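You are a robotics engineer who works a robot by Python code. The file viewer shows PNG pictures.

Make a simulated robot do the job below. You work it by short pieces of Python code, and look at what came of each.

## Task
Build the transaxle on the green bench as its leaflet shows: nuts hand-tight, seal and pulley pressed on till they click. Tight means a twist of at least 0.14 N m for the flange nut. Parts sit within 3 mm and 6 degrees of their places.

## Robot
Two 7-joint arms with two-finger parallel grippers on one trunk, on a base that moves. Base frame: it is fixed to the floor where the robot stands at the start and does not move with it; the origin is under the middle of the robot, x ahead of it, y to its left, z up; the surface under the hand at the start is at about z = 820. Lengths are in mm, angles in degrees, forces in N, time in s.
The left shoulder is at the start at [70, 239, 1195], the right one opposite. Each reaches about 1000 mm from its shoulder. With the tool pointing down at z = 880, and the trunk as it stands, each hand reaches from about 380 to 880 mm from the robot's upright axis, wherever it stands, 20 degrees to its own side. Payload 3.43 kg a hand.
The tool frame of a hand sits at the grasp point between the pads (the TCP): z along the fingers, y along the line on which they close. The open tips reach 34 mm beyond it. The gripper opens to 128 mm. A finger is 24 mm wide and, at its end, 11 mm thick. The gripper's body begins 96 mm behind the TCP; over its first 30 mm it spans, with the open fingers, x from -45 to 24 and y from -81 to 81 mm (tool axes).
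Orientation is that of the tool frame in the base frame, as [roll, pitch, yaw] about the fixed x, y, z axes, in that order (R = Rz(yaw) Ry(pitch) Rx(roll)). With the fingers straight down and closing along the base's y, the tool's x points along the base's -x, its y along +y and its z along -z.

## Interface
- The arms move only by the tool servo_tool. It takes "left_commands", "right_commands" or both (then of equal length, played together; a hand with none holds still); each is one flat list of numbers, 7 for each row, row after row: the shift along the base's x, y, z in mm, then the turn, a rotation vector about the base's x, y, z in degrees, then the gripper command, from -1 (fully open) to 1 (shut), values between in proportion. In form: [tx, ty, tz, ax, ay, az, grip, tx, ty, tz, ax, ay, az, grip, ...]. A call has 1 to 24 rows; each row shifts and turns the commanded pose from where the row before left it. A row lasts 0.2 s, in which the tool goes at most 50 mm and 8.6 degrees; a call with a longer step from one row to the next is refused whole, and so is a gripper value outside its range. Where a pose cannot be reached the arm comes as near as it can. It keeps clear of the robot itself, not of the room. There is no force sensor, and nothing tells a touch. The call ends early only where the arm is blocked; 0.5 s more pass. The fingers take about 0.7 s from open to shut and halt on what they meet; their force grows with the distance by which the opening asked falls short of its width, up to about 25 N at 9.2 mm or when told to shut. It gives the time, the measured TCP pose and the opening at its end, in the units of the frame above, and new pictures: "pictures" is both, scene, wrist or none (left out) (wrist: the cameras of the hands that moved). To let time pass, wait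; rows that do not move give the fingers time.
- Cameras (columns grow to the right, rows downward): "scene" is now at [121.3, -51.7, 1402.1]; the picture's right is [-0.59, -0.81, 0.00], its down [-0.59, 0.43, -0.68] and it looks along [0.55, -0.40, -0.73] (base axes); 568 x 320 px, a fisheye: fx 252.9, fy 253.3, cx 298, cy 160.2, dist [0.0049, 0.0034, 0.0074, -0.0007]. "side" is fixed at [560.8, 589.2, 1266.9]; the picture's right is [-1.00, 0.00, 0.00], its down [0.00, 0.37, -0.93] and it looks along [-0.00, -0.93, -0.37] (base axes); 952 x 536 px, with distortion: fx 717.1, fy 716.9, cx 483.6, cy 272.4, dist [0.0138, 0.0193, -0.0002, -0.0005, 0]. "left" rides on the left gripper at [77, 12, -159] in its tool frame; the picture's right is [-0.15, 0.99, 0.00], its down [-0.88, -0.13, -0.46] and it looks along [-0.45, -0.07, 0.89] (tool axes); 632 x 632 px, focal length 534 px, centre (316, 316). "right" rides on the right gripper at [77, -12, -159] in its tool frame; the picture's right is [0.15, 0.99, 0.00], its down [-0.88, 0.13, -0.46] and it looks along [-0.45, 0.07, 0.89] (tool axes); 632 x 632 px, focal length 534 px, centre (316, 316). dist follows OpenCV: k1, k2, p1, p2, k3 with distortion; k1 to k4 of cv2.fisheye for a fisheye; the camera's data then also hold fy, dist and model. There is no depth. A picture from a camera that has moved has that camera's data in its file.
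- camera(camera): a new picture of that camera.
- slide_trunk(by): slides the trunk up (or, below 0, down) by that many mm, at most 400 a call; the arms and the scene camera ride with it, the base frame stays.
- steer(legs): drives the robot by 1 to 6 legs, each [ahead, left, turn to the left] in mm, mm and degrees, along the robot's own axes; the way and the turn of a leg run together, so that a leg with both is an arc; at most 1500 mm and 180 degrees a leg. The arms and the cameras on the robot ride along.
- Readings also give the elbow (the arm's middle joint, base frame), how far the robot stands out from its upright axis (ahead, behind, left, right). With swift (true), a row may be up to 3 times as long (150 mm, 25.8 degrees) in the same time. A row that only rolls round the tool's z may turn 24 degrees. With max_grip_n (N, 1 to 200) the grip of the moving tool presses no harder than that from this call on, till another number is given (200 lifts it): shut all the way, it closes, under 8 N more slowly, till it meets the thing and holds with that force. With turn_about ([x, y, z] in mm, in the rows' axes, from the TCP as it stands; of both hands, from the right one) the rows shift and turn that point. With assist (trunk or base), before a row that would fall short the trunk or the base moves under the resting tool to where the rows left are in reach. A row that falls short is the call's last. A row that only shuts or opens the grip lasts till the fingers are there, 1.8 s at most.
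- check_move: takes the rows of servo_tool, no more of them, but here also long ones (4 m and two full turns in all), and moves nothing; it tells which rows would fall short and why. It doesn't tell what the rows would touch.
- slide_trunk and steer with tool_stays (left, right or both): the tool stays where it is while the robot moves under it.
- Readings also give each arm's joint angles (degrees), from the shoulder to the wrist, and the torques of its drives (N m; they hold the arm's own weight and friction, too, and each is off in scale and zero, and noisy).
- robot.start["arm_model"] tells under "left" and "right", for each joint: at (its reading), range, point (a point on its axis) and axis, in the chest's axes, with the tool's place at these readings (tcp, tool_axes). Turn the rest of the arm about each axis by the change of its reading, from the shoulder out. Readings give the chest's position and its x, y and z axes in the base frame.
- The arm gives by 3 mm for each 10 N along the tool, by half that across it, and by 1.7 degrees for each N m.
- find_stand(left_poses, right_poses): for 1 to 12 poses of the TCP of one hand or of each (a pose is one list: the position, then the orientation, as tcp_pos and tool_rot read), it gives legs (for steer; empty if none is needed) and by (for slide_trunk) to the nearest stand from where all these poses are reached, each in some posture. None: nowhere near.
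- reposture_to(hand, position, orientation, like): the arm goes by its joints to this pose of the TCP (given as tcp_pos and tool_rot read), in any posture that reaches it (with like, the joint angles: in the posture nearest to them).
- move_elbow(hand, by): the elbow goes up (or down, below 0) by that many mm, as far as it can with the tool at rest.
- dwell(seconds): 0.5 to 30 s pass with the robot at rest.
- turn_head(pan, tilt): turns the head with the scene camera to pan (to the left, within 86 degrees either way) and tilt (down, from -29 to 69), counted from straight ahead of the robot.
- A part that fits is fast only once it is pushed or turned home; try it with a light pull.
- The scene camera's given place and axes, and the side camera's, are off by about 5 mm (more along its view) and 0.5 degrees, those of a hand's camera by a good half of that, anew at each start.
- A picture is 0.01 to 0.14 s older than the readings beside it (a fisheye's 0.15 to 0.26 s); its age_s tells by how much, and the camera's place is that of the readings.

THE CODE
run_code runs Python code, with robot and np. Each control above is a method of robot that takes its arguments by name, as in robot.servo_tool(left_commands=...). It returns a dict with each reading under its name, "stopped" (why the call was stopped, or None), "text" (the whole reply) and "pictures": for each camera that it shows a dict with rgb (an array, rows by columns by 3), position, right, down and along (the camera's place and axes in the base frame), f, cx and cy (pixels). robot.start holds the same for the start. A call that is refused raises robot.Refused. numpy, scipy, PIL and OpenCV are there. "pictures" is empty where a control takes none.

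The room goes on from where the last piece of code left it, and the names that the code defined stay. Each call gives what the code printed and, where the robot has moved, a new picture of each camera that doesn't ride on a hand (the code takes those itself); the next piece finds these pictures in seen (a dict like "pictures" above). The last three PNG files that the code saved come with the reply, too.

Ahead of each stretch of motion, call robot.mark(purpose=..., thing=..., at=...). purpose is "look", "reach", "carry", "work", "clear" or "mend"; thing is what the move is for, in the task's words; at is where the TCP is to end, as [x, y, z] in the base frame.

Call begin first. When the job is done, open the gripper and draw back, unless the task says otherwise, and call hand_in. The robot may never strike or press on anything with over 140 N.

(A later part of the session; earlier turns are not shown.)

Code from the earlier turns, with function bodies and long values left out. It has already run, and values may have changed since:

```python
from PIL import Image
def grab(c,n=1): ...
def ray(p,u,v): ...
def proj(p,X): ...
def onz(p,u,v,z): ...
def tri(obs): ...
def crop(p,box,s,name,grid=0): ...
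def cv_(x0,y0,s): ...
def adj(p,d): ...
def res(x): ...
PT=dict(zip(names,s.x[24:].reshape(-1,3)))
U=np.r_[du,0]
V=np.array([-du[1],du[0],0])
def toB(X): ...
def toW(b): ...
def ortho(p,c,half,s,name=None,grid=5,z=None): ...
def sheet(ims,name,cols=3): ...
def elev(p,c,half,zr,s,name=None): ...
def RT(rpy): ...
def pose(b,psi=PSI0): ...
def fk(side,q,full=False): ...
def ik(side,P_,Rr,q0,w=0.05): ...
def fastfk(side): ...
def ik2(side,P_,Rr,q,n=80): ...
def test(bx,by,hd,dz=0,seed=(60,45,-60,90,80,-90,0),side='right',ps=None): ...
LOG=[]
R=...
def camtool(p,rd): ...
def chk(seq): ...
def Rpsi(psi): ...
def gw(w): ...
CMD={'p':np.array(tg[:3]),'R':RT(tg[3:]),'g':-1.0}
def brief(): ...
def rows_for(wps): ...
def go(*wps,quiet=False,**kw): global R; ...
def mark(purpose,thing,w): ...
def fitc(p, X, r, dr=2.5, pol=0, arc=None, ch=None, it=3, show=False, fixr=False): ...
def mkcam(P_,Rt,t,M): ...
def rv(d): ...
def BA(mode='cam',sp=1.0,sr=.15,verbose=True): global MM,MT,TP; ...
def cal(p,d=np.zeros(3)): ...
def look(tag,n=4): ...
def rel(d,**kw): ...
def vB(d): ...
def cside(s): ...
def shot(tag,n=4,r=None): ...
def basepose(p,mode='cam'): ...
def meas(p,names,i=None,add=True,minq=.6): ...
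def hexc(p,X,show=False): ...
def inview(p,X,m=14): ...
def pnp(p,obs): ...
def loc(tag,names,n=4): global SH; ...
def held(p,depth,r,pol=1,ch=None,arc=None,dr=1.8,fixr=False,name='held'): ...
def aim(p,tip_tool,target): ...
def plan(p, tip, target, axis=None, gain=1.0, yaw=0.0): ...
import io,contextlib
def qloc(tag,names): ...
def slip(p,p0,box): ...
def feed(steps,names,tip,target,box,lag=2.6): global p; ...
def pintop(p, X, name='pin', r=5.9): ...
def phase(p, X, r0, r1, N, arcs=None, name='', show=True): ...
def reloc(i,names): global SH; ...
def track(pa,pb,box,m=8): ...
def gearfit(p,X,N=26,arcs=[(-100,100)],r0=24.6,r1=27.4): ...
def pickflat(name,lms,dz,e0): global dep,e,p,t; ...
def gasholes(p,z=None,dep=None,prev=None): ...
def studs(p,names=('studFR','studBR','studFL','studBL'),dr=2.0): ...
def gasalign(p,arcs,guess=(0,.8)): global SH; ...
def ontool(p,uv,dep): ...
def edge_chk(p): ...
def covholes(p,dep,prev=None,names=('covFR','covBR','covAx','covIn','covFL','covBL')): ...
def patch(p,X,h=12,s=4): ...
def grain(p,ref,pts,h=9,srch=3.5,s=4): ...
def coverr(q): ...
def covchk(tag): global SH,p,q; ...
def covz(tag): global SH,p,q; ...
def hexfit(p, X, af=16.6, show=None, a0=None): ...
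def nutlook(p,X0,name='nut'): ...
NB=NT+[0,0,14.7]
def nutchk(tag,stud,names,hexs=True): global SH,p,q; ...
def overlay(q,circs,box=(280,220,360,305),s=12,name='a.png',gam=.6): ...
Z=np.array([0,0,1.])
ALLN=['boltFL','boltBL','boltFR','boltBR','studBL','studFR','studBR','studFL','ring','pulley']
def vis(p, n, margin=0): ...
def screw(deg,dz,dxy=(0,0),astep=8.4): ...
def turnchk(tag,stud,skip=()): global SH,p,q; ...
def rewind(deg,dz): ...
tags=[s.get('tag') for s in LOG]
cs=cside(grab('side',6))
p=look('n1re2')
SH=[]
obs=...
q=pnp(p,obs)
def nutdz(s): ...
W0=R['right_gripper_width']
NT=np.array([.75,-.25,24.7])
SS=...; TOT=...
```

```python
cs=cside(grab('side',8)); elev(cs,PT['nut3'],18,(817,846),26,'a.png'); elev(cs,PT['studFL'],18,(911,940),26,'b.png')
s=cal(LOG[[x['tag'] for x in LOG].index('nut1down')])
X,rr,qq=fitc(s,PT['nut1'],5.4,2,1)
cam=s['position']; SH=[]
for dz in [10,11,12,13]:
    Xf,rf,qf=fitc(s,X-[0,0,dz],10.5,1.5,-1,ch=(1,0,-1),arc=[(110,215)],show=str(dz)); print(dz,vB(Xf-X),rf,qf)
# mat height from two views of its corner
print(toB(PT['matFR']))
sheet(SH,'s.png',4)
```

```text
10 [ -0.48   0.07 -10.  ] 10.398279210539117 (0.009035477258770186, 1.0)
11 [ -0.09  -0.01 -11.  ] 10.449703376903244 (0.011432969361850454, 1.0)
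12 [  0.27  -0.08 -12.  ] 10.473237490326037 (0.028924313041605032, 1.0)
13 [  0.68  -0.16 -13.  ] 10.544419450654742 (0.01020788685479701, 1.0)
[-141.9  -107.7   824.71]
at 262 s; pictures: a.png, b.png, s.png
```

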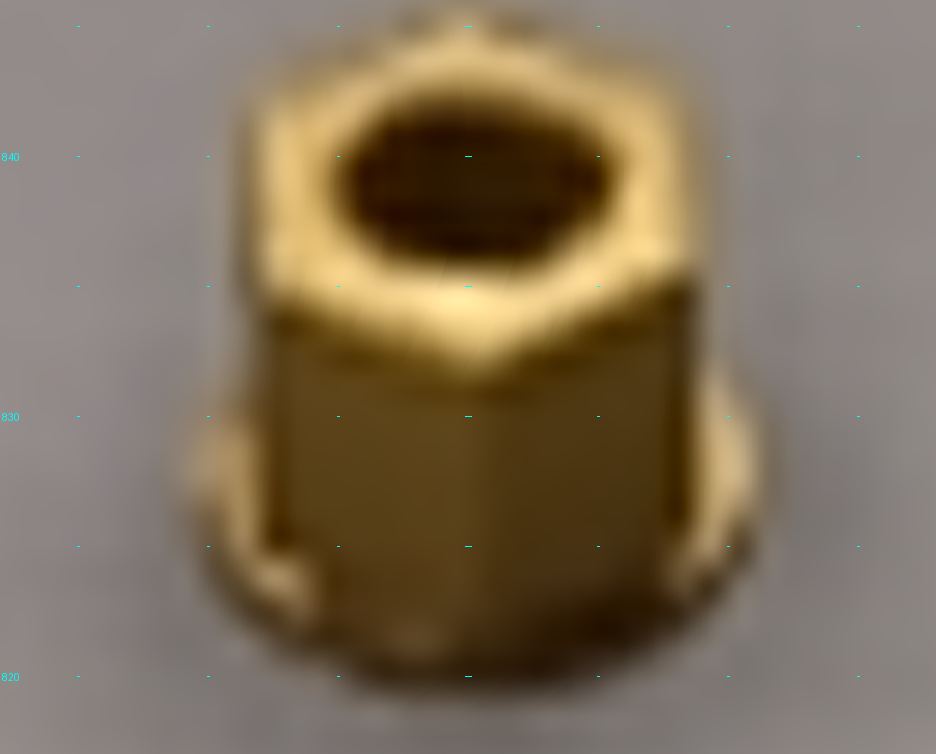

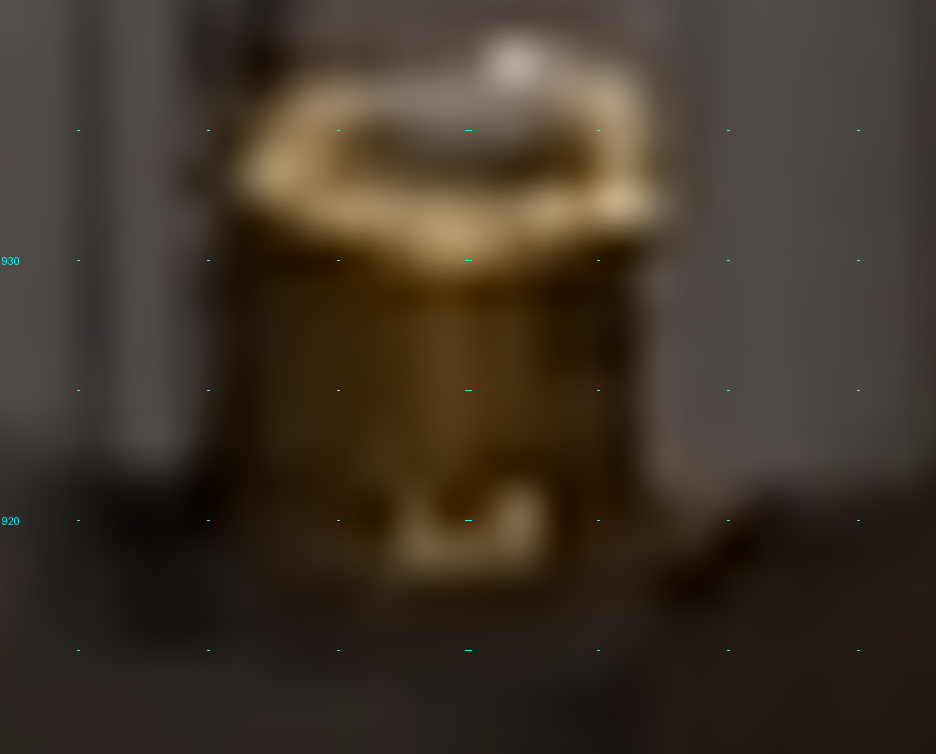

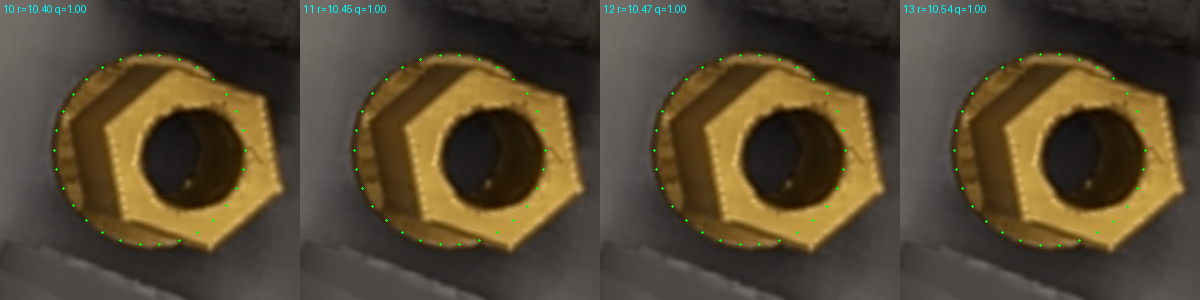

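```python
def regrip(stud,ztop,tag='re',depth=23.9):
    # fingers are open round the nut: centre on it and shut
    global p,q,SH,NT,W0
    p=look(tag); SH=[]
    with contextlib.redirect_stdout(io.StringIO()):
        obs=meas(p,[k for k in ALLN if k!=stud and k not in DONE and vis(p,k)]+[stud],add=False)
    q=pnp(p,obs); X,da=nutlook(q,np.r_[PT[stud][:2],ztop])
    w=plan(q,[0.1,-.15,depth],X,gain=.7); d=w['p']-CMD['p']; print('  corr',vB(d))
    go(dict(p=w['p'],turn=da if abs(da)>1.5 else 0,g=1,n=1),dict(n=3),quiet=True); W0=R['right_gripper_width']; NT=np.array([.2,-.15,depth]); print('  w',W0)
DONE=[]
rewind(300,1.0)
regrip('studFL',933.8)
go(rel([0,0,-.6],n=1),dict(turn=-190,astep=19.5)); TOT+=190; e,da=turnchk('n1u','studFL'); print('  dz',nutdz(p)); SS=SH[-1:]
def tight(): return abs(da)>2.5 or R['right_gripper_width']>W0+.4 or abs(R['right_joint torques'][6]+.15)>.22
while not tight() and R['right_joint angles'][6]<142:
    screw(27,-0.12); TOT+=27; print('TOT',TOT); e,da=turnchk('n1u','studFL'); SS+=SH[-1:]; print('  dz',nutdz(p))
sheet(SS,'s.png',6)
```

```text
pnp n 4 rms px 0.14 tcp [-75.91 -41.41 960.67] true-cmd [ 2.5  -0.05  2.15] tilt [ 0.25 -0.15]
 nut [-77.22 -41.33 933.8 ] r 5.52 0.89 hex [0.11 0.14 0.  ] tool [ 1.05 -0.98 26.86] flat off -0.7 af 16.74
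  corr [-0.86  0.12 -2.97]
  w 16.4
t 268.9 tcpB [-78.51 -40.05 959.8 ] cmdB [-79.27 -41.25 954.95] rotErr(uvz) [0.03 0.14 0.87] w 18.3 q [76.1, 61.0, -71.8, 124.9, 87.7, -98.5, 54.9] tq [16.34, 3.02, 5.91, 0.92, 0.28, 0.37, 0.07] stop None
  ['boltFL', 'studFL']
  pnp n 2 rms px 0.31 tcp [-78.17 -40.05 958.94] true-cmd [1.11 1.2  3.98] tilt [-0.17  0.06]
 nut [-76.47 -42.09 935.03] r 5.57 0.81 hex [-0.07  0.04  0.  ] tool [ 2.69 -0.44 23.89] flat off 24.6 af 16.43
  target-tip [ 0.84 -1.43  0.51]
  J7 54.9 tq7 0.07 w 18.3
  dz -2.28
at 269 s; pictures: scene, side, s.png
```

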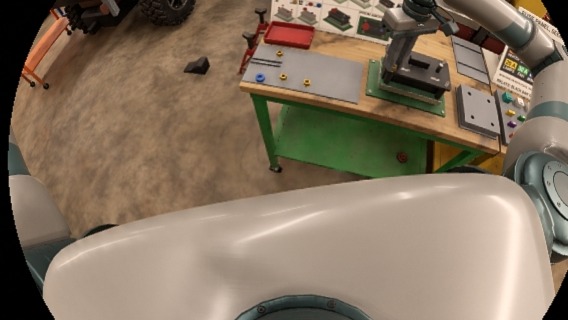

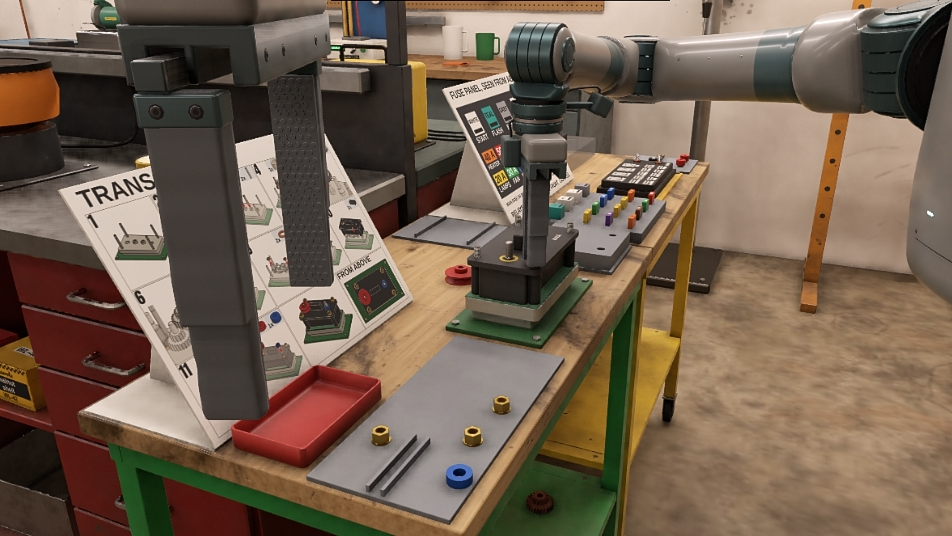

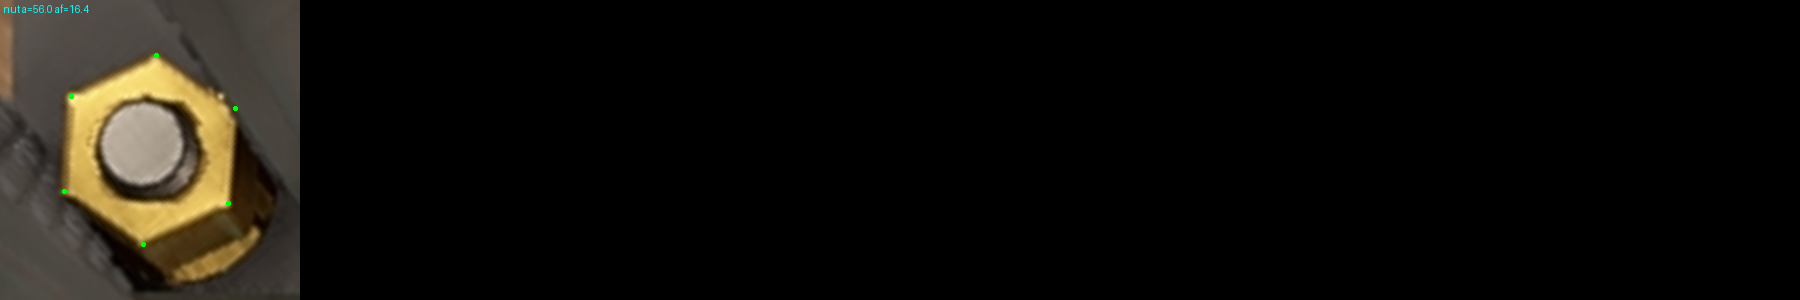

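```python
DONE=['studFL']
def yawnow(): 
    x=CMD['R'][:,0]; return np.degrees(np.arctan2(x@V,x@U))
YAW=yawnow(); print(YAW)
N=toB(PT['nut2'])
mark('clear','flange nut',CMD['p']+[0,0,40])
go(rel([0,0,3],g=gw(32),n=1),rel([0,0,4],n=1),rel([0,0,42],n=2))
p=look('n1done'); crop(p,(250,170,400,320),7,'a.png',0)
mark('reach','flange nut',toW([N[0],N[1],863]))
go(dict(p=toW([-170,-62,1000]),turn=60),dict(p=toW([N[0]+3,N[1]+1,940]),turn=70),dict(p=toW([N[0]-.8,N[1]-.8,895]),turn=90-YAW-130,step=25))
p=look('nut2hov'); SH=[]
X,da=nutlook(p,PT['nut2'])
sheet(SH,'s.png',4)
cs=cside(grab('side',6)); elev(cs,PT['studFL'],18,(911,940),26,'b.png')
```

```text
-59.46891736884647
t 270.3 tcpB [ -76.43  -40.56 1000.3 ] cmdB [-79.27 -41.25 996.95] rotErr(uvz) [-0.05  0.09  0.17] w 32.4 q [79.9, 60.7, -69.4, 124.6, 92.4, -102.2, 56.1] tq [20.67, 1.68, 8.31, -0.48, 0.01, 0.15, -0.22] stop None
t 274.9 tcpB [-288.75  -81.32  899.5 ] cmdB [-290.19  -80.83  895.  ] rotErr(uvz) [ 0.  -0.2  0.4] w 32.4 q [77.4, 31.4, -83.3, 113.3, 79.9, -94.4, -75.7] tq [25.04, 0.24, 7.87, 1.8, -0.02, 0.23, -0.18] stop None
 nut [-288.79  -79.71  839.29] r 5.38 0.86 hex [0.22 0.14 0.  ] tool [ 2.07 -1.25 59.04] flat off -0.6 af 16.58
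at 275 s; pictures: scene, side, a.png, s.png, b.png
```

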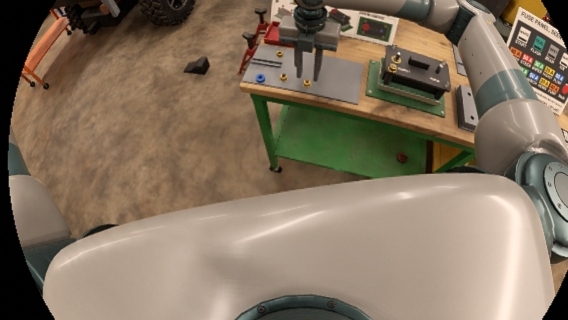

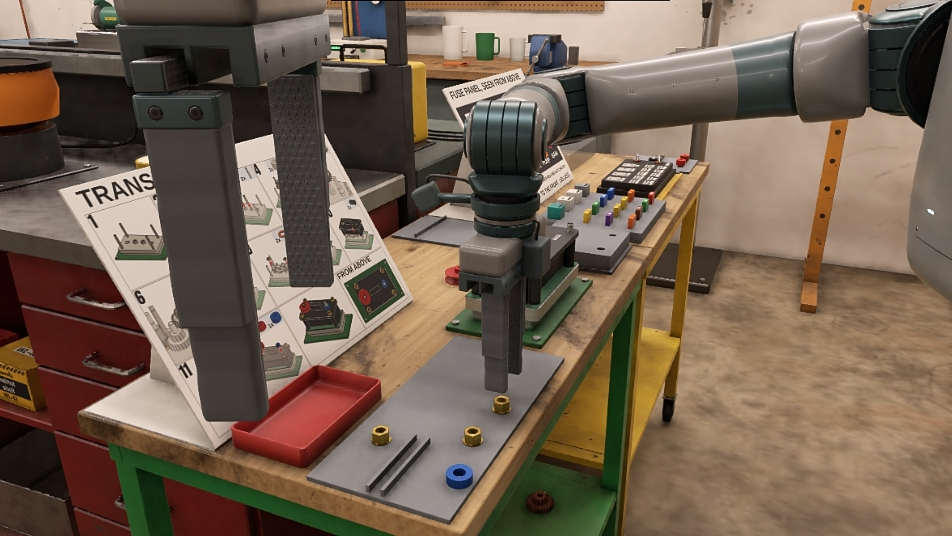

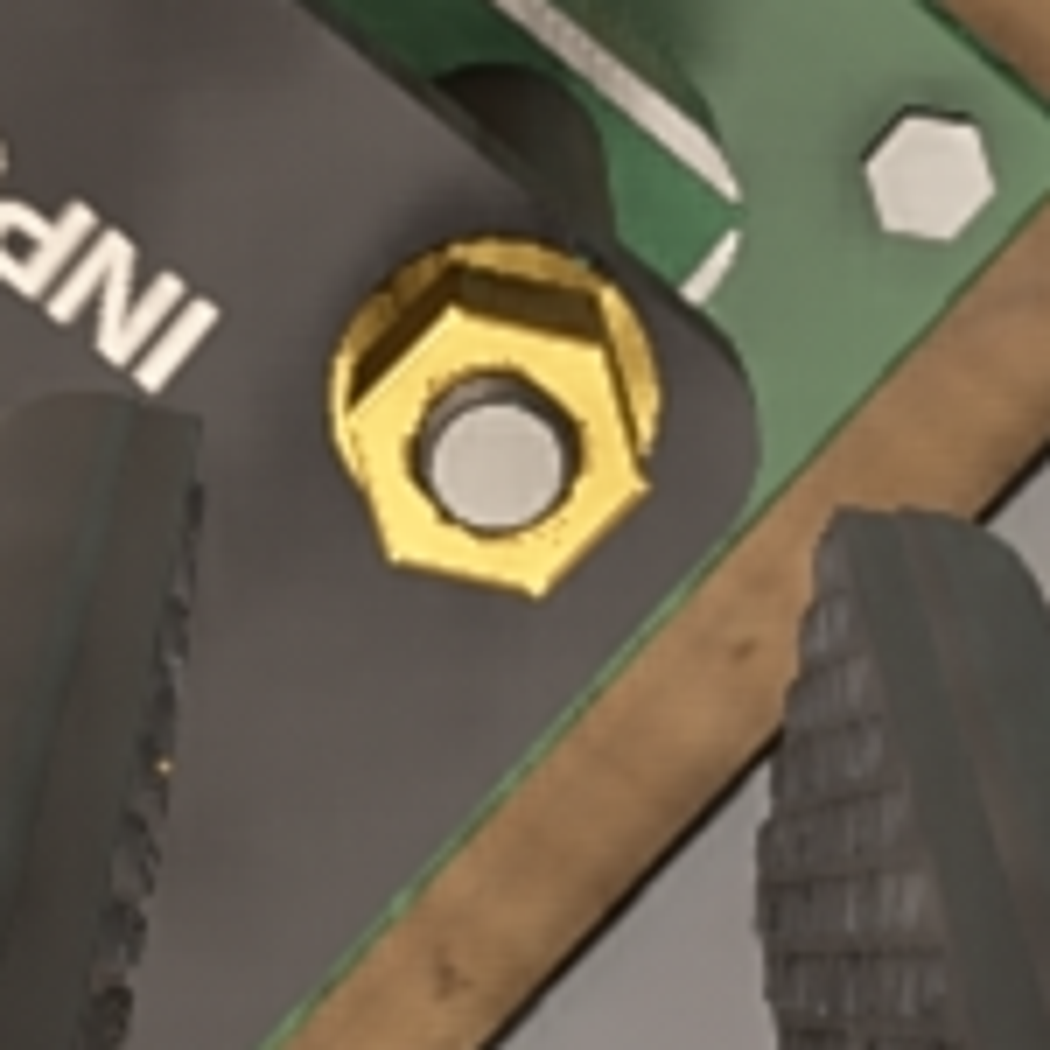

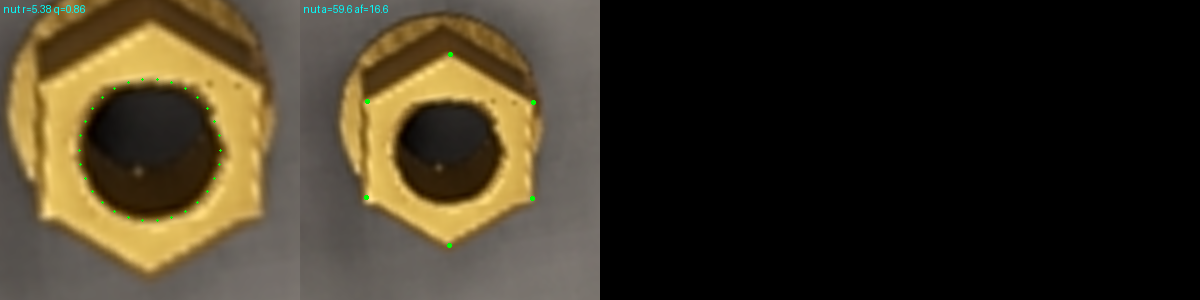

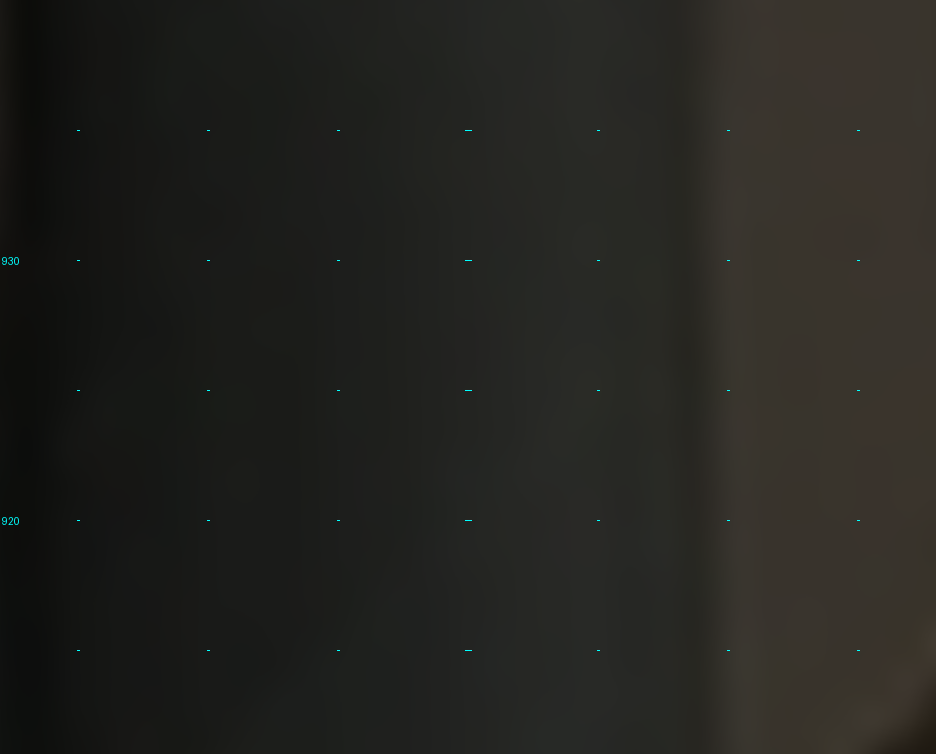

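```python
CMD['p']=CMD['p']+np.array([0,0,3.3])+U*.5
ND=23.8
def picknut(n,X,da):
    global p,SH,NT,NB,W0
    w=plan(p,[0,-.1,ND],X,gain=.8,yaw=da)
    go(dict(p=w['p']+[0,0,8],R=w['R'],n=2),dict(p=w['p'],g=gw(28),n=2))
    p=look(n+'down'); SH=[]; X,da=nutlook(p,PT[n]); t=p['Rt'].T@(X-p['tcp'])
    assert np.hypot(t[0],t[1])<2.5 and abs(da)<5
    w=plan(p,[0.05,-.1,ND],X,gain=.7)
    go(dict(p=w['p'],g=gw(22),n=2),dict(g=1,n=1),dict(n=3))
    p=look(n+'grip'); X,da=nutlook(p,PT[n]); NT=p['Rt'].T@(X-p['tcp']); NB=NT+[0,0,12.2]; W0=R['right_gripper_width']
    assert 15.5<W0<17.5
picknut('nut2',X,da)
S=toB(PT['studBR'])
mark('carry','flange nut',toW([S[0],S[1],960]))
go(rel([0,0,15],n=1),dict(p=toW([-250,-60,975]),step=45),dict(p=toW([-150,-20,1008]),step=45),dict(p=toW([S[0]-20,S[1]-3,1005]),turn=30,step=45),dict(p=toW([S[0]-3,S[1]-1,990]),turn=8,n=1),dict(p=toW([S[0]-1.2,S[1]-.6,980]),n=2))
p=look('nut2over'); NM=[k for k in ALLN if k not in DONE+['studBR'] and vis(p,k)]
e=nutchk('nut2over','studBR',NM)
sheet(SH,'s.png',7)
Image.fromarray(p['rgb'].astype(np.uint8)).resize((1264,1264),Image.LANCZOS).save('a.png')
```

```text
t 276.2 tcpB [-290.26  -79.37  862.7 ] cmdB [-290.52  -79.18  863.05] rotErr(uvz) [-0.3   0.2   0.24] w 28.2 q [74.4, 31.4, -84.7, 111.6, 76.5, -91.9, -76.7] tq [25.23, 0.99, 8.08, 1.32, -0.01, 0.32, -0.07] stop None
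 nut [-289.06  -78.89  839.29] r 5.32 0.87 hex [0.19 0.2  0.  ] tool [-0.52  0.42 23.34] flat off -0.7 af 16.52
t 277.9 tcpB [-290.    -79.47  862.3 ] cmdB [-290.16  -79.58  863.51] rotErr(uvz) [-0.4   0.1   0.24] w 16.3 q [74.4, 31.4, -84.7, 111.6, 76.5, -91.9, -76.7] tq [25.78, 0.99, 9.3, 2.0, -0.05, 0.29, -0.26] stop None
 nut [-289.71  -79.84  839.29] r 5.43 0.93 hex [0.15 0.21 0.  ] tool [-0.9   0.08 23.66] flat off -0.6 af 16.39
t 281.8 tcpB [ 80.41  43.02 979.2 ] cmdB [ 78.35  43.   980.  ] rotErr(uvz) [-0.28  0.04  0.04] w 16.3 q [78.5, 76.8, -73.1, 109.8, 89.5, -96.3, -161.1] tq [17.36, 3.34, 9.5, 0.3, 0.12, 0.2, -0.11] stop None
  ['boltBR', 'pulley']
  pnp n 2 rms px 0.19 tcp [ 81.33  43.87 978.76] true-cmd [ 2.98  0.87 -1.24] tilt [ 0.05 -0.32]
 nut [ 81.73  43.21 955.11] r 5.58 0.66 hex [0.09 0.25 0.  ] tool [-0.65 -0.02 23.66] flat off -0.3 af 16.52
  target-tip [-2.42  0.6  -7.15]
at 282 s; pictures: scene, side, a.png
```

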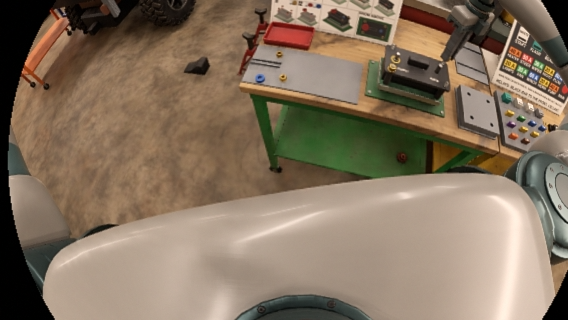

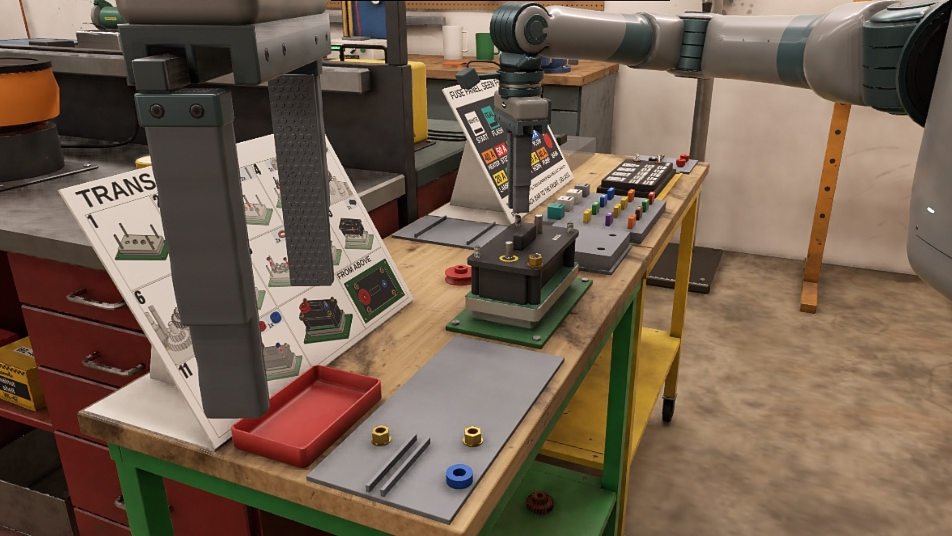

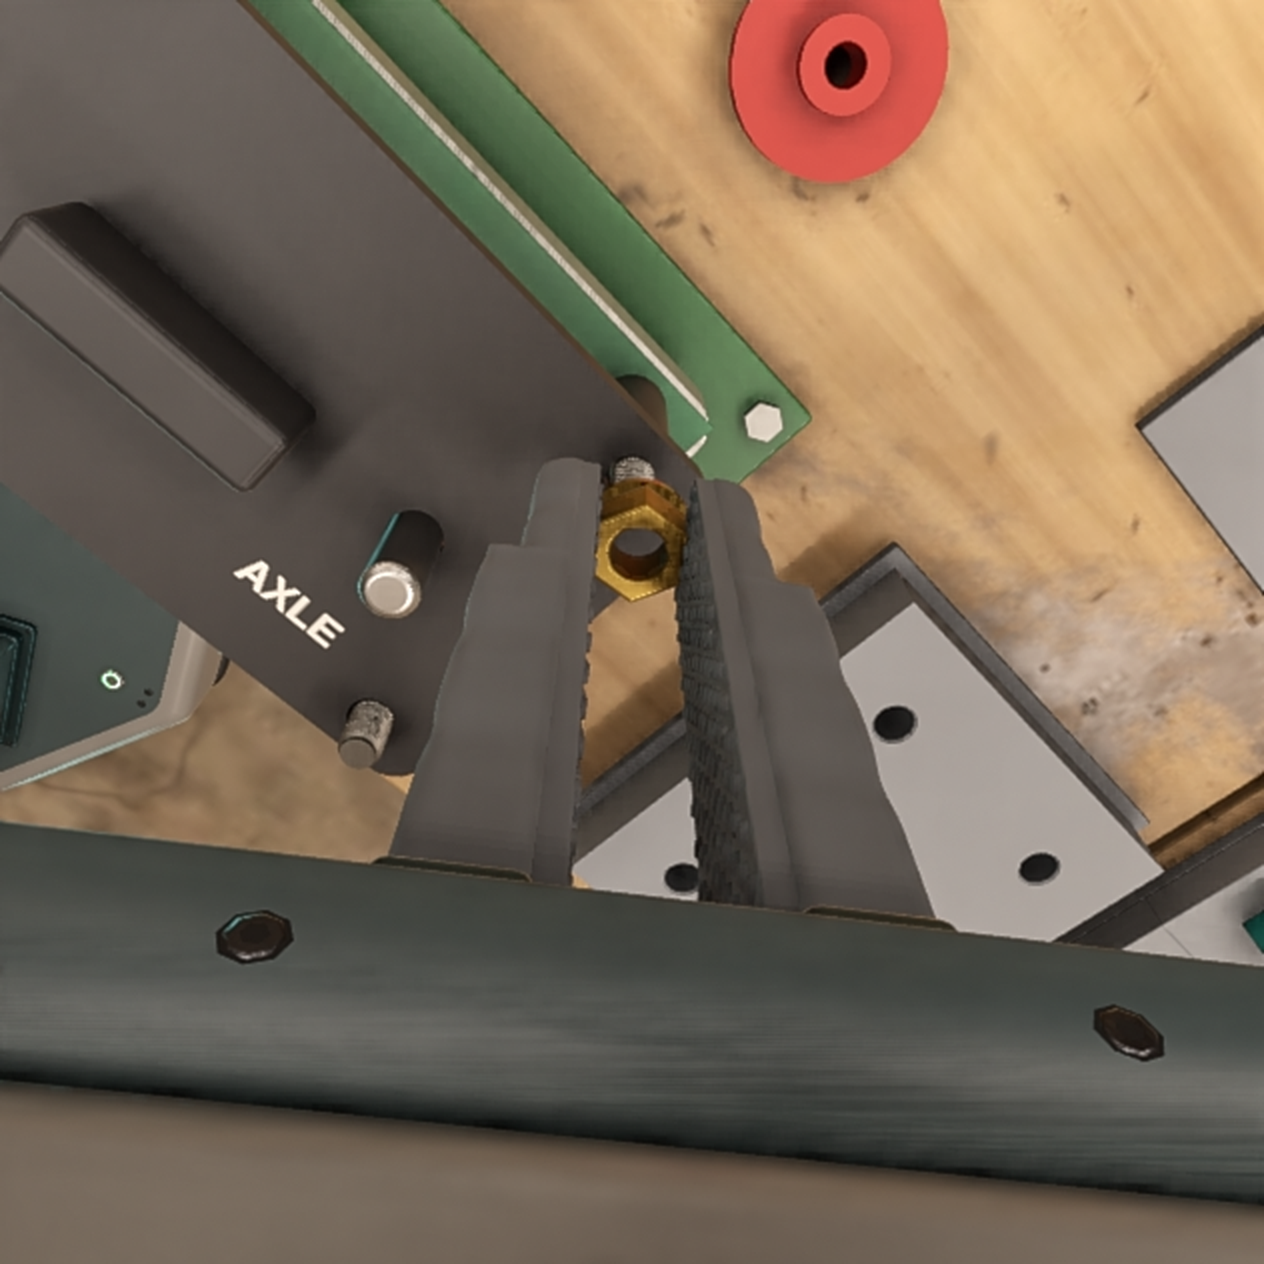

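```python
NT[0]=-0.8; NT[1]=0.0; NB=NT+[0,0,12.2]
go(rel([-2.0,0.5,-5.0],n=3))
NM=['boltBR','pulley','studFR']
e=nutchk('n2a','studBR',NM)
S_=PT['studBR']
overlay(q,[(S_,3.95,'red'),(S_-15*Z,5.35,'cyan'),(q['tcp']+q['Rt']@NB,5.35,'lime'),(q['tcp']+q['Rt']@NT,5.4,'white')])
sheet(SH,'s.png',7)
```

```text
t 282.7 tcpB [ 77.5   44.91 975.1 ] cmdB [ 76.35  43.5  975.  ] rotErr(uvz) [-0.3  -0.1   0.14] w 16.3 q [78.2, 76.4, -73.3, 109.8, 89.2, -95.9, -160.8] tq [15.95, 3.44, 8.68, 0.01, -0.11, 0.29, -0.24] stop None
  ['boltBR', 'pulley']
  pnp n 2 rms px 0.23 tcp [ 77.99  44.61 974.42] true-cmd [ 1.64  1.12 -0.58] tilt [ 0.18 -0.35]
 nut [ 78.48  43.75 950.76] r 5.41 0.88 hex [0.04 0.41 0.  ] tool [-0.82 -0.11 23.66] flat off -0.1 af 16.56
  target-tip [ 0.96 -0.17 -2.81]
at 283 s; pictures: scene, side, a.png
```

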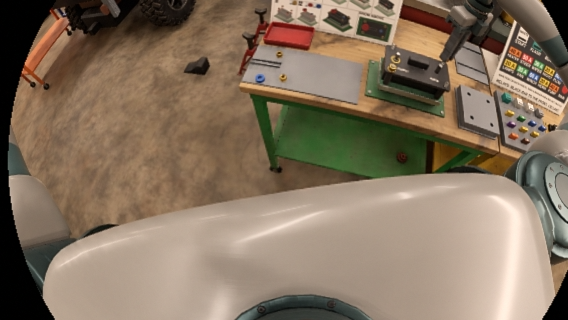

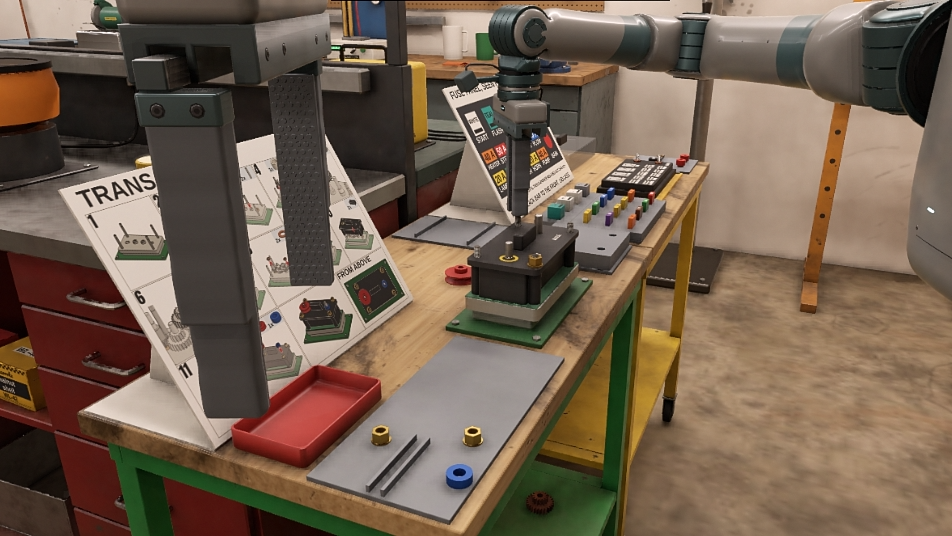

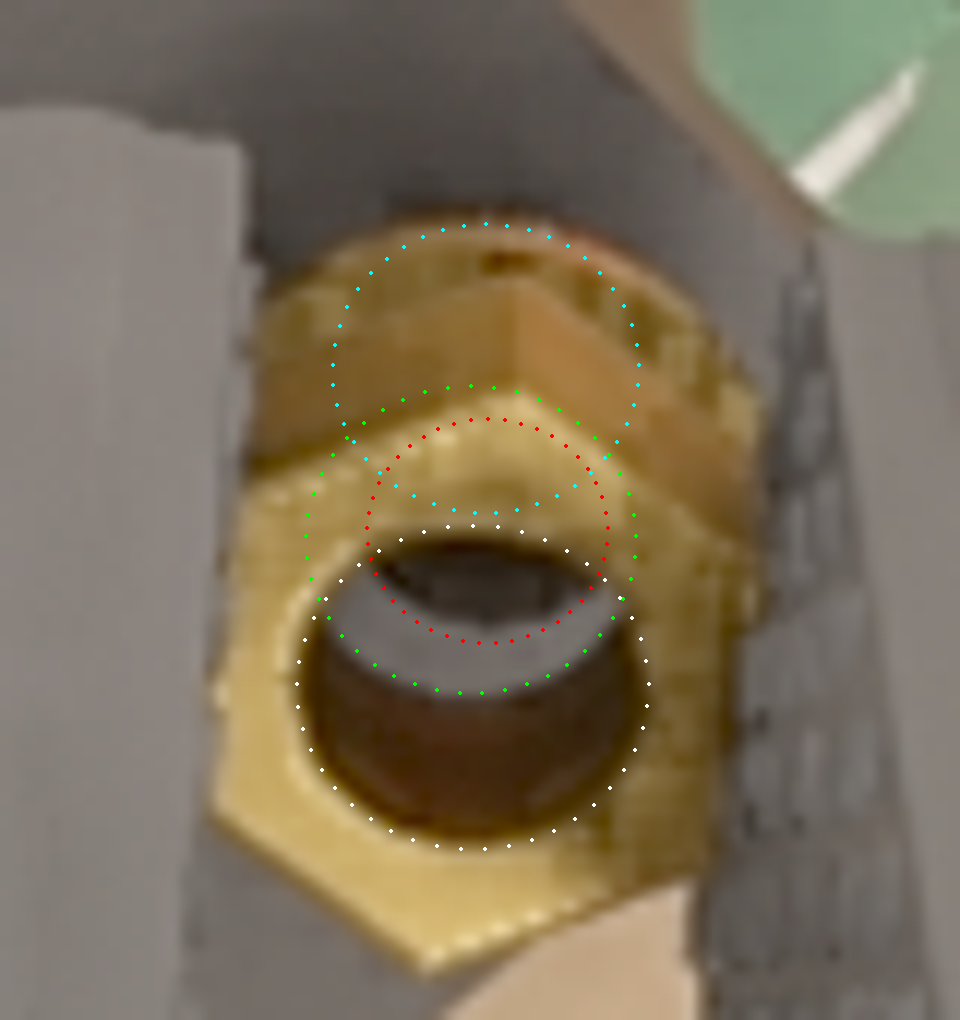

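```python
def studerr(p,stud):
    # stud's tip seen in the bore, against the nut's axis, in bench axes
    t0=NT+[0,0,max(0,(p['tcp']+p['Rt']@NT)[2]-935.65)]
    Xs,rs,qs=fitc(p,p['tcp']+p['Rt']@t0,4.05,1.3,-1,fixr=True,show='stud'); e=vB(Xs-(p['tcp']+p['Rt']@t0)); print('  stud-axis',e,round(qs[1],2),'depth',t0[2]-NT[2]); return e,qs[1]
go(rel([0.5,0.15,-1.5],n=1),rel([0.5,0.15,-7],n=3))
e=nutchk('n2b','studBR',NM); lag=q['tcp'][2]-CMD['p'][2]
if lag<0.8:
    go(rel([0,0,-5.0],n=3)); e=nutchk('n2c','studBR',NM); studerr(q,'studBR')
overlay(q,[(S_,3.95,'red'),(q['tcp']+q['Rt']@NT,5.4,'white')])
```

```text
t 283.9 tcpB [ 77.84  43.64 966.7 ] cmdB [ 76.85  43.65 968.  ] rotErr(uvz) [-0.3  -0.1   0.14] w 16.3 q [77.3, 76.5, -73.5, 109.8, 88.6, -94.9, -161.0] tq [15.66, 4.34, 9.57, 0.84, -0.14, 0.41, -0.22] stop None
  ['boltBR', 'pulley']
  pnp n 2 rms px 0.16 tcp [ 78.74  44.88 966.74] true-cmd [ 1.89  1.23 -1.26] tilt [ 0.17 -0.33]
 nut [ 79.24  44.02 943.08] r 5.4 0.89 hex [0.04 0.35 0.  ] tool [-0.83 -0.1  23.66] flat off -0.4 af 16.6
  target-tip [ 0.22 -0.44  4.87]
t 284.9 tcpB [ 78.87  44.53 962.9 ] cmdB [ 76.85  43.65 963.  ] rotErr(uvz) [-0.4  -0.3   0.04] w 16.3 q [76.9, 76.4, -73.7, 109.8, 88.3, -94.5, -160.9] tq [16.15, 3.82, 9.15, 0.35, 0.13, 0.63, -0.17] stop None
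  ['boltBR', 'pulley']
  pnp n 2 rms px 0.13 tcp [ 78.54  44.81 962.12] true-cmd [ 1.69  1.17 -0.88] tilt [ 0.34 -0.41]
 nut [ 79.11  43.92 938.46] r 5.4 0.92 hex [0.11 0.37 0.  ] tool [-0.83 -0.1  23.66] flat off -0.2 af 16.63
  target-tip [ 0.31 -0.32  9.49]
  stud-axis [ 0.15 -0.14  0.  ] 0.56 depth 2.811480612274977
at 285 s; pictures: scene, side, a.png
```

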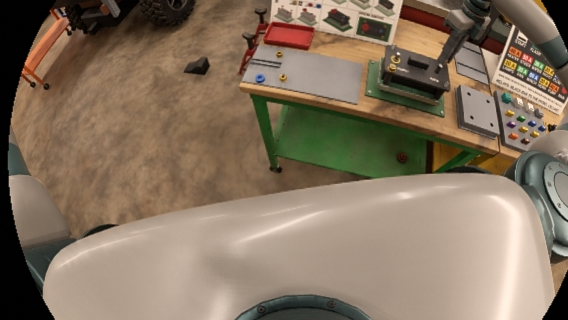

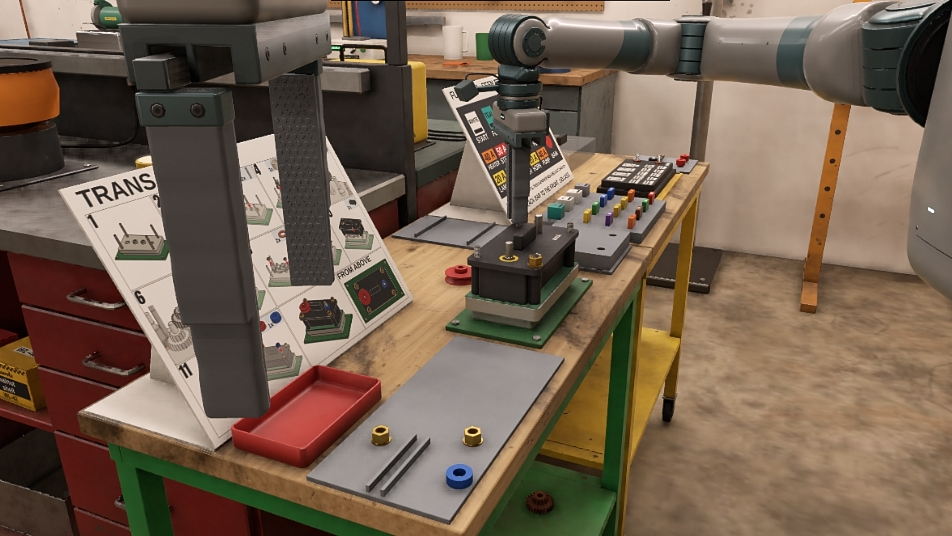

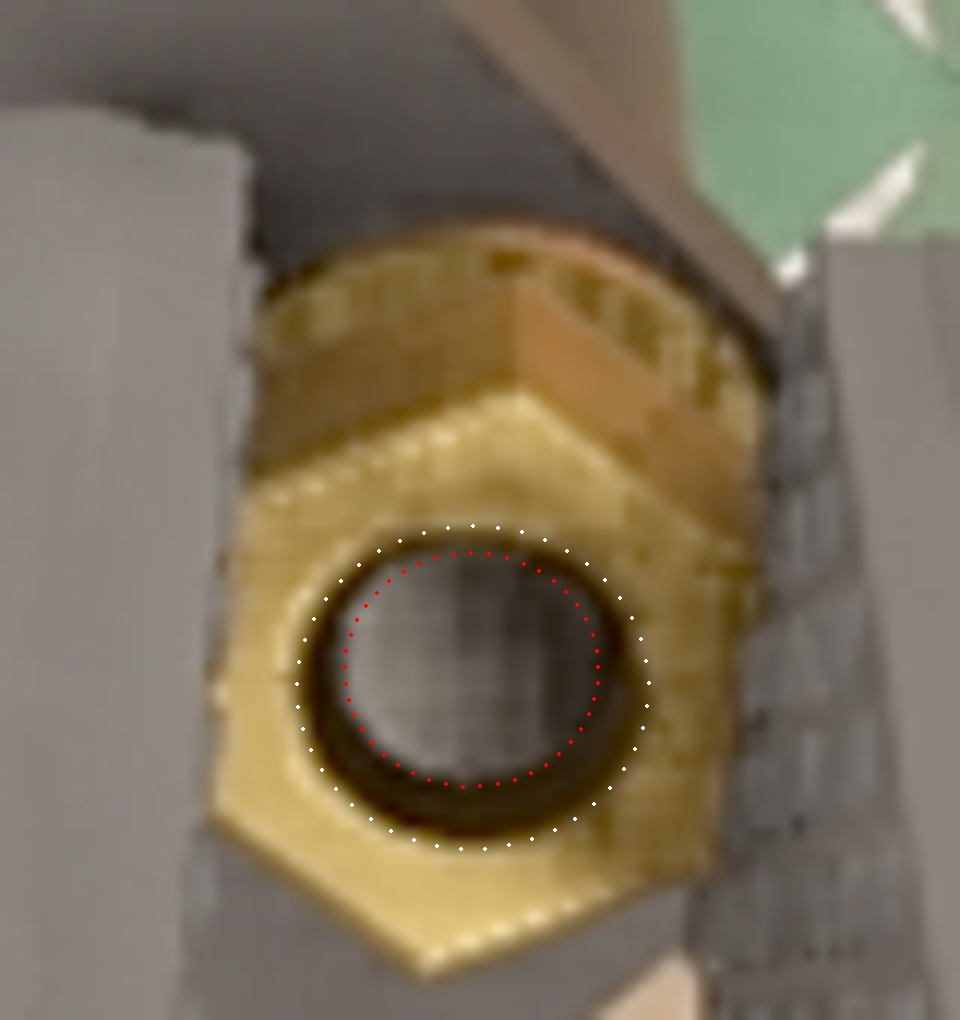

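```python
def nutdz(s,stud=None):
    Xs,rs,qs=fitc(s,s['tcp']+s['Rt']@(NT+[0,0,.5]),4.05,1.2,-1,fixr=True); Xb,rb,qb=fitc(s,Xs,5.4,1.1,1)
    return round(float((s['Rt'].T@(Xs-Xb))[0]/.42),2)
go(rel([0.1,-0.1,-2.3],n=2)); e=nutchk('n2d','studBR',NM,hexs=False); print(nutdz(p))
mark('work','flange nut',CMD['p']+[0,0,-4.5])
screw(325,-1.35); TOT=325
e,da=turnchk('n2t1','studBR',skip=DONE); print('dz',nutdz(p))
sheet(SH,'s.png',7)
```

```text
t 285.5 tcpB [ 78.21  44.79 961.9 ] cmdB [ 76.95  43.55 960.7 ] rotErr(uvz) [-0.3  -0.1   0.04] w 16.3 q [76.7, 76.5, -73.8, 109.8, 88.2, -94.2, -161.0] tq [15.92, 3.0, 9.18, 0.96, -0.04, 0.69, -0.17] stop None
  ['boltBR', 'pulley']
  pnp n 2 rms px 0.13 tcp [ 78.98  44.62 960.93] true-cmd [2.03 1.08 0.23] tilt [ 0.18 -0.37]
  target-tip [-0.02 -0.16 10.68]
1.91
t 294.4 tcpB [ 77.62  42.89 959.  ] cmdB [ 76.68  43.15 959.35] rotErr(uvz) [-0.12 -0.38  0.44] w 16.3 q [79.0, 76.6, -75.9, 110.1, 88.6, -94.2, 164.2] tq [16.48, 0.88, 10.3, 1.3, 0.57, 0.96, -0.03] stop None
  ['studFR', 'pulley', 'studBR']
  pnp n 3 rms px 0.24 tcp [ 78.59  43.97 959.68] true-cmd [1.91 0.81 0.33] tilt [ 0.4  -0.09]
 nut [ 79.43  43.72 936.03] r 5.52 0.81 hex [0.16 0.07 0.  ] tool [-0.71 -0.   23.66] flat off 1.1 af 16.4
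  target-tip [ 0.04 -0.1  -0.27]
  J7 164.2 tq7 -0.03 w 16.3
dz 0.37
at 294 s; pictures: scene, side
```

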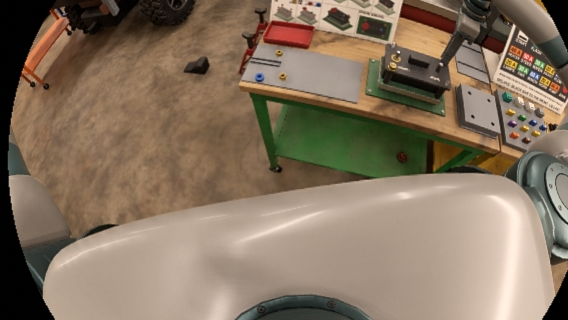

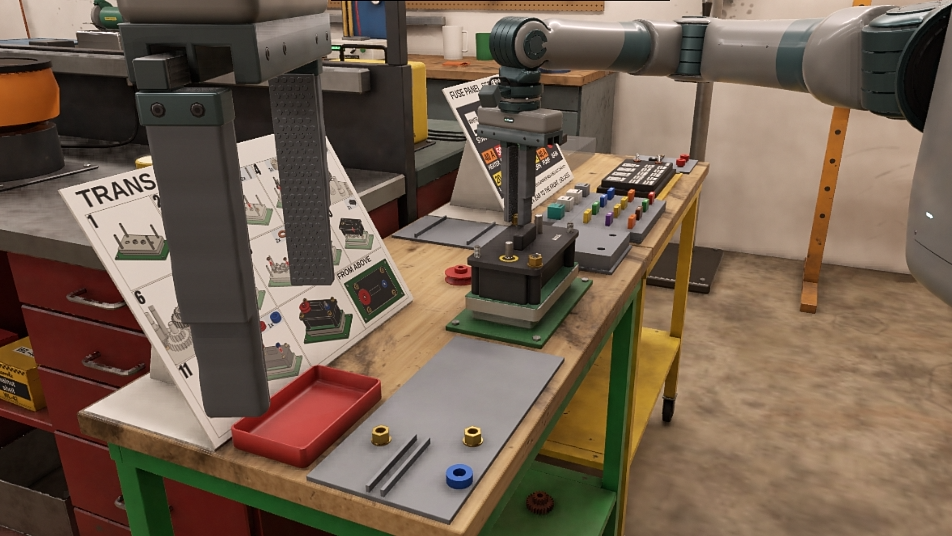

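```python
def regrip(stud,ztop,tag='re',depth=24.3):
    global p,q,SH,NT,W0
    p=look(tag); SH=[]
    with contextlib.redirect_stdout(io.StringIO()):
        obs=meas(p,[k for k in ALLN if k!=stud and k not in DONE and vis(p,k)]+[stud],add=False)
    q=pnp(p,obs); X,da=nutlook(q,np.r_[PT[stud][:2],ztop])
    w=plan(q,[0.1,-.15,depth],X,gain=.7); d=w['p']-CMD['p']; print('  corr',vB(d)); assert np.linalg.norm(d)<4 and abs(da)<8
    go(dict(p=w['p'],turn=da if abs(da)>1.5 else 0,g=gw(22),n=1),dict(g=1,n=1),dict(n=2),quiet=True); W0=R['right_gripper_width']; NT=np.array([.2,-.15,depth]); print('  w',W0); assert W0<17.3
def stroke(stud,back,fwd):
    global TOT,e,da
    rewind(back,0.8); regrip(stud,937.4-TOT/240)
    go(rel([0,0,-.4-fwd/500],n=1),dict(turn=-fwd,astep=19.5)); TOT+=fwd
    e,da=turnchk('st',stud,skip=DONE); print('TOT',TOT,'dz',nutdz(p))
stroke('studBR',300,300); SS=SH[-2:]
if not tight(): stroke('studBR',300,300); SS+=SH[-2:]
sheet(SS,'s.png',6)
```

```text
pnp n 2 rms px 0.25 tcp [ 78.51  42.48 958.94] true-cmd [ 1.83 -0.68 -1.21] tilt [-0.05 -0.06]
 nut [ 79.65  43.55 936.05] r 5.29 0.98 hex [-0.09  0.04  0.  ] tool [ 0.81  1.38 22.89] flat off -0.8 af 16.94
  corr [0.93 0.73 1.41]
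  w 16.4
t 304.0 tcpB [ 79.17  43.35 958.4 ] cmdB [ 77.61  43.88 960.56] rotErr(uvz) [-0.26  0.19  0.54] w 16.4 q [77.3, 76.9, -74.8, 110.0, 88.4, -93.6, 163.5] tq [21.13, 4.33, 14.17, 0.39, -0.58, 1.01, -0.15] stop None
  ['studFR', 'pulley', 'studBR']
  pnp n 3 rms px 0.13 tcp [ 79.78  43.84 958.77] true-cmd [ 2.17 -0.04 -1.78] tilt [-0.11 -0.28]
 nut [ 79.66  43.78 934.48] r 5.53 0.96 hex [0.18 0.02 0.  ] tool [ 0.09  0.04 24.3 ] flat off 0.1 af 16.34
  target-tip [ 0.06 -0.04  1.28]
  J7 163.5 tq7 -0.15 w 16.4
TOT 625 dz -0.95
  pnp n 2 rms px 0.13 tcp [ 79.18  44.08 960.57] true-cmd [ 1.57  0.2  -0.79] tilt [-0.03 -0.28]
 nut [ 79.61  43.56 934.8 ] r 5.32 0.91 hex [-0.09  0.06  0.  ] tool [-0.48  0.34 25.78] flat off 0.5 af 16.98
  corr [ 0.42 -0.33 -1.48]
  w 16.4
t 313.7 tcpB [ 77.76  43.82 959.2 ] cmdB [ 78.03  43.55 958.88] rotErr(uvz) [-0.19  0.06  0.44] w 15.9 q [78.6, 76.9, -76.0, 110.0, 88.6, -93.5, 163.6] tq [16.89, 4.3, 8.66, 0.11, -0.24, 0.05, -0.18] stop None
  ['studFR', 'pulley', 'studBR']
  pnp n 3 rms px 0.19 tcp [ 79.14  43.96 959.96] true-cmd [1.11 0.41 1.07] tilt [ 0.02 -0.18]
 nut [ 78.67  43.88 935.66] r 5.5 0.93 hex [0.18 0.01 0.  ] tool [ 0.45 -0.15 24.3 ] flat off -0.1 af 16.07
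  target-tip [ 0.64 -0.21  0.1 ]
  J7 163.6 tq7 -0.18 w 15.9
TOT 925 dz -2.04
at 314 s; pictures: scene, side, s.png
```

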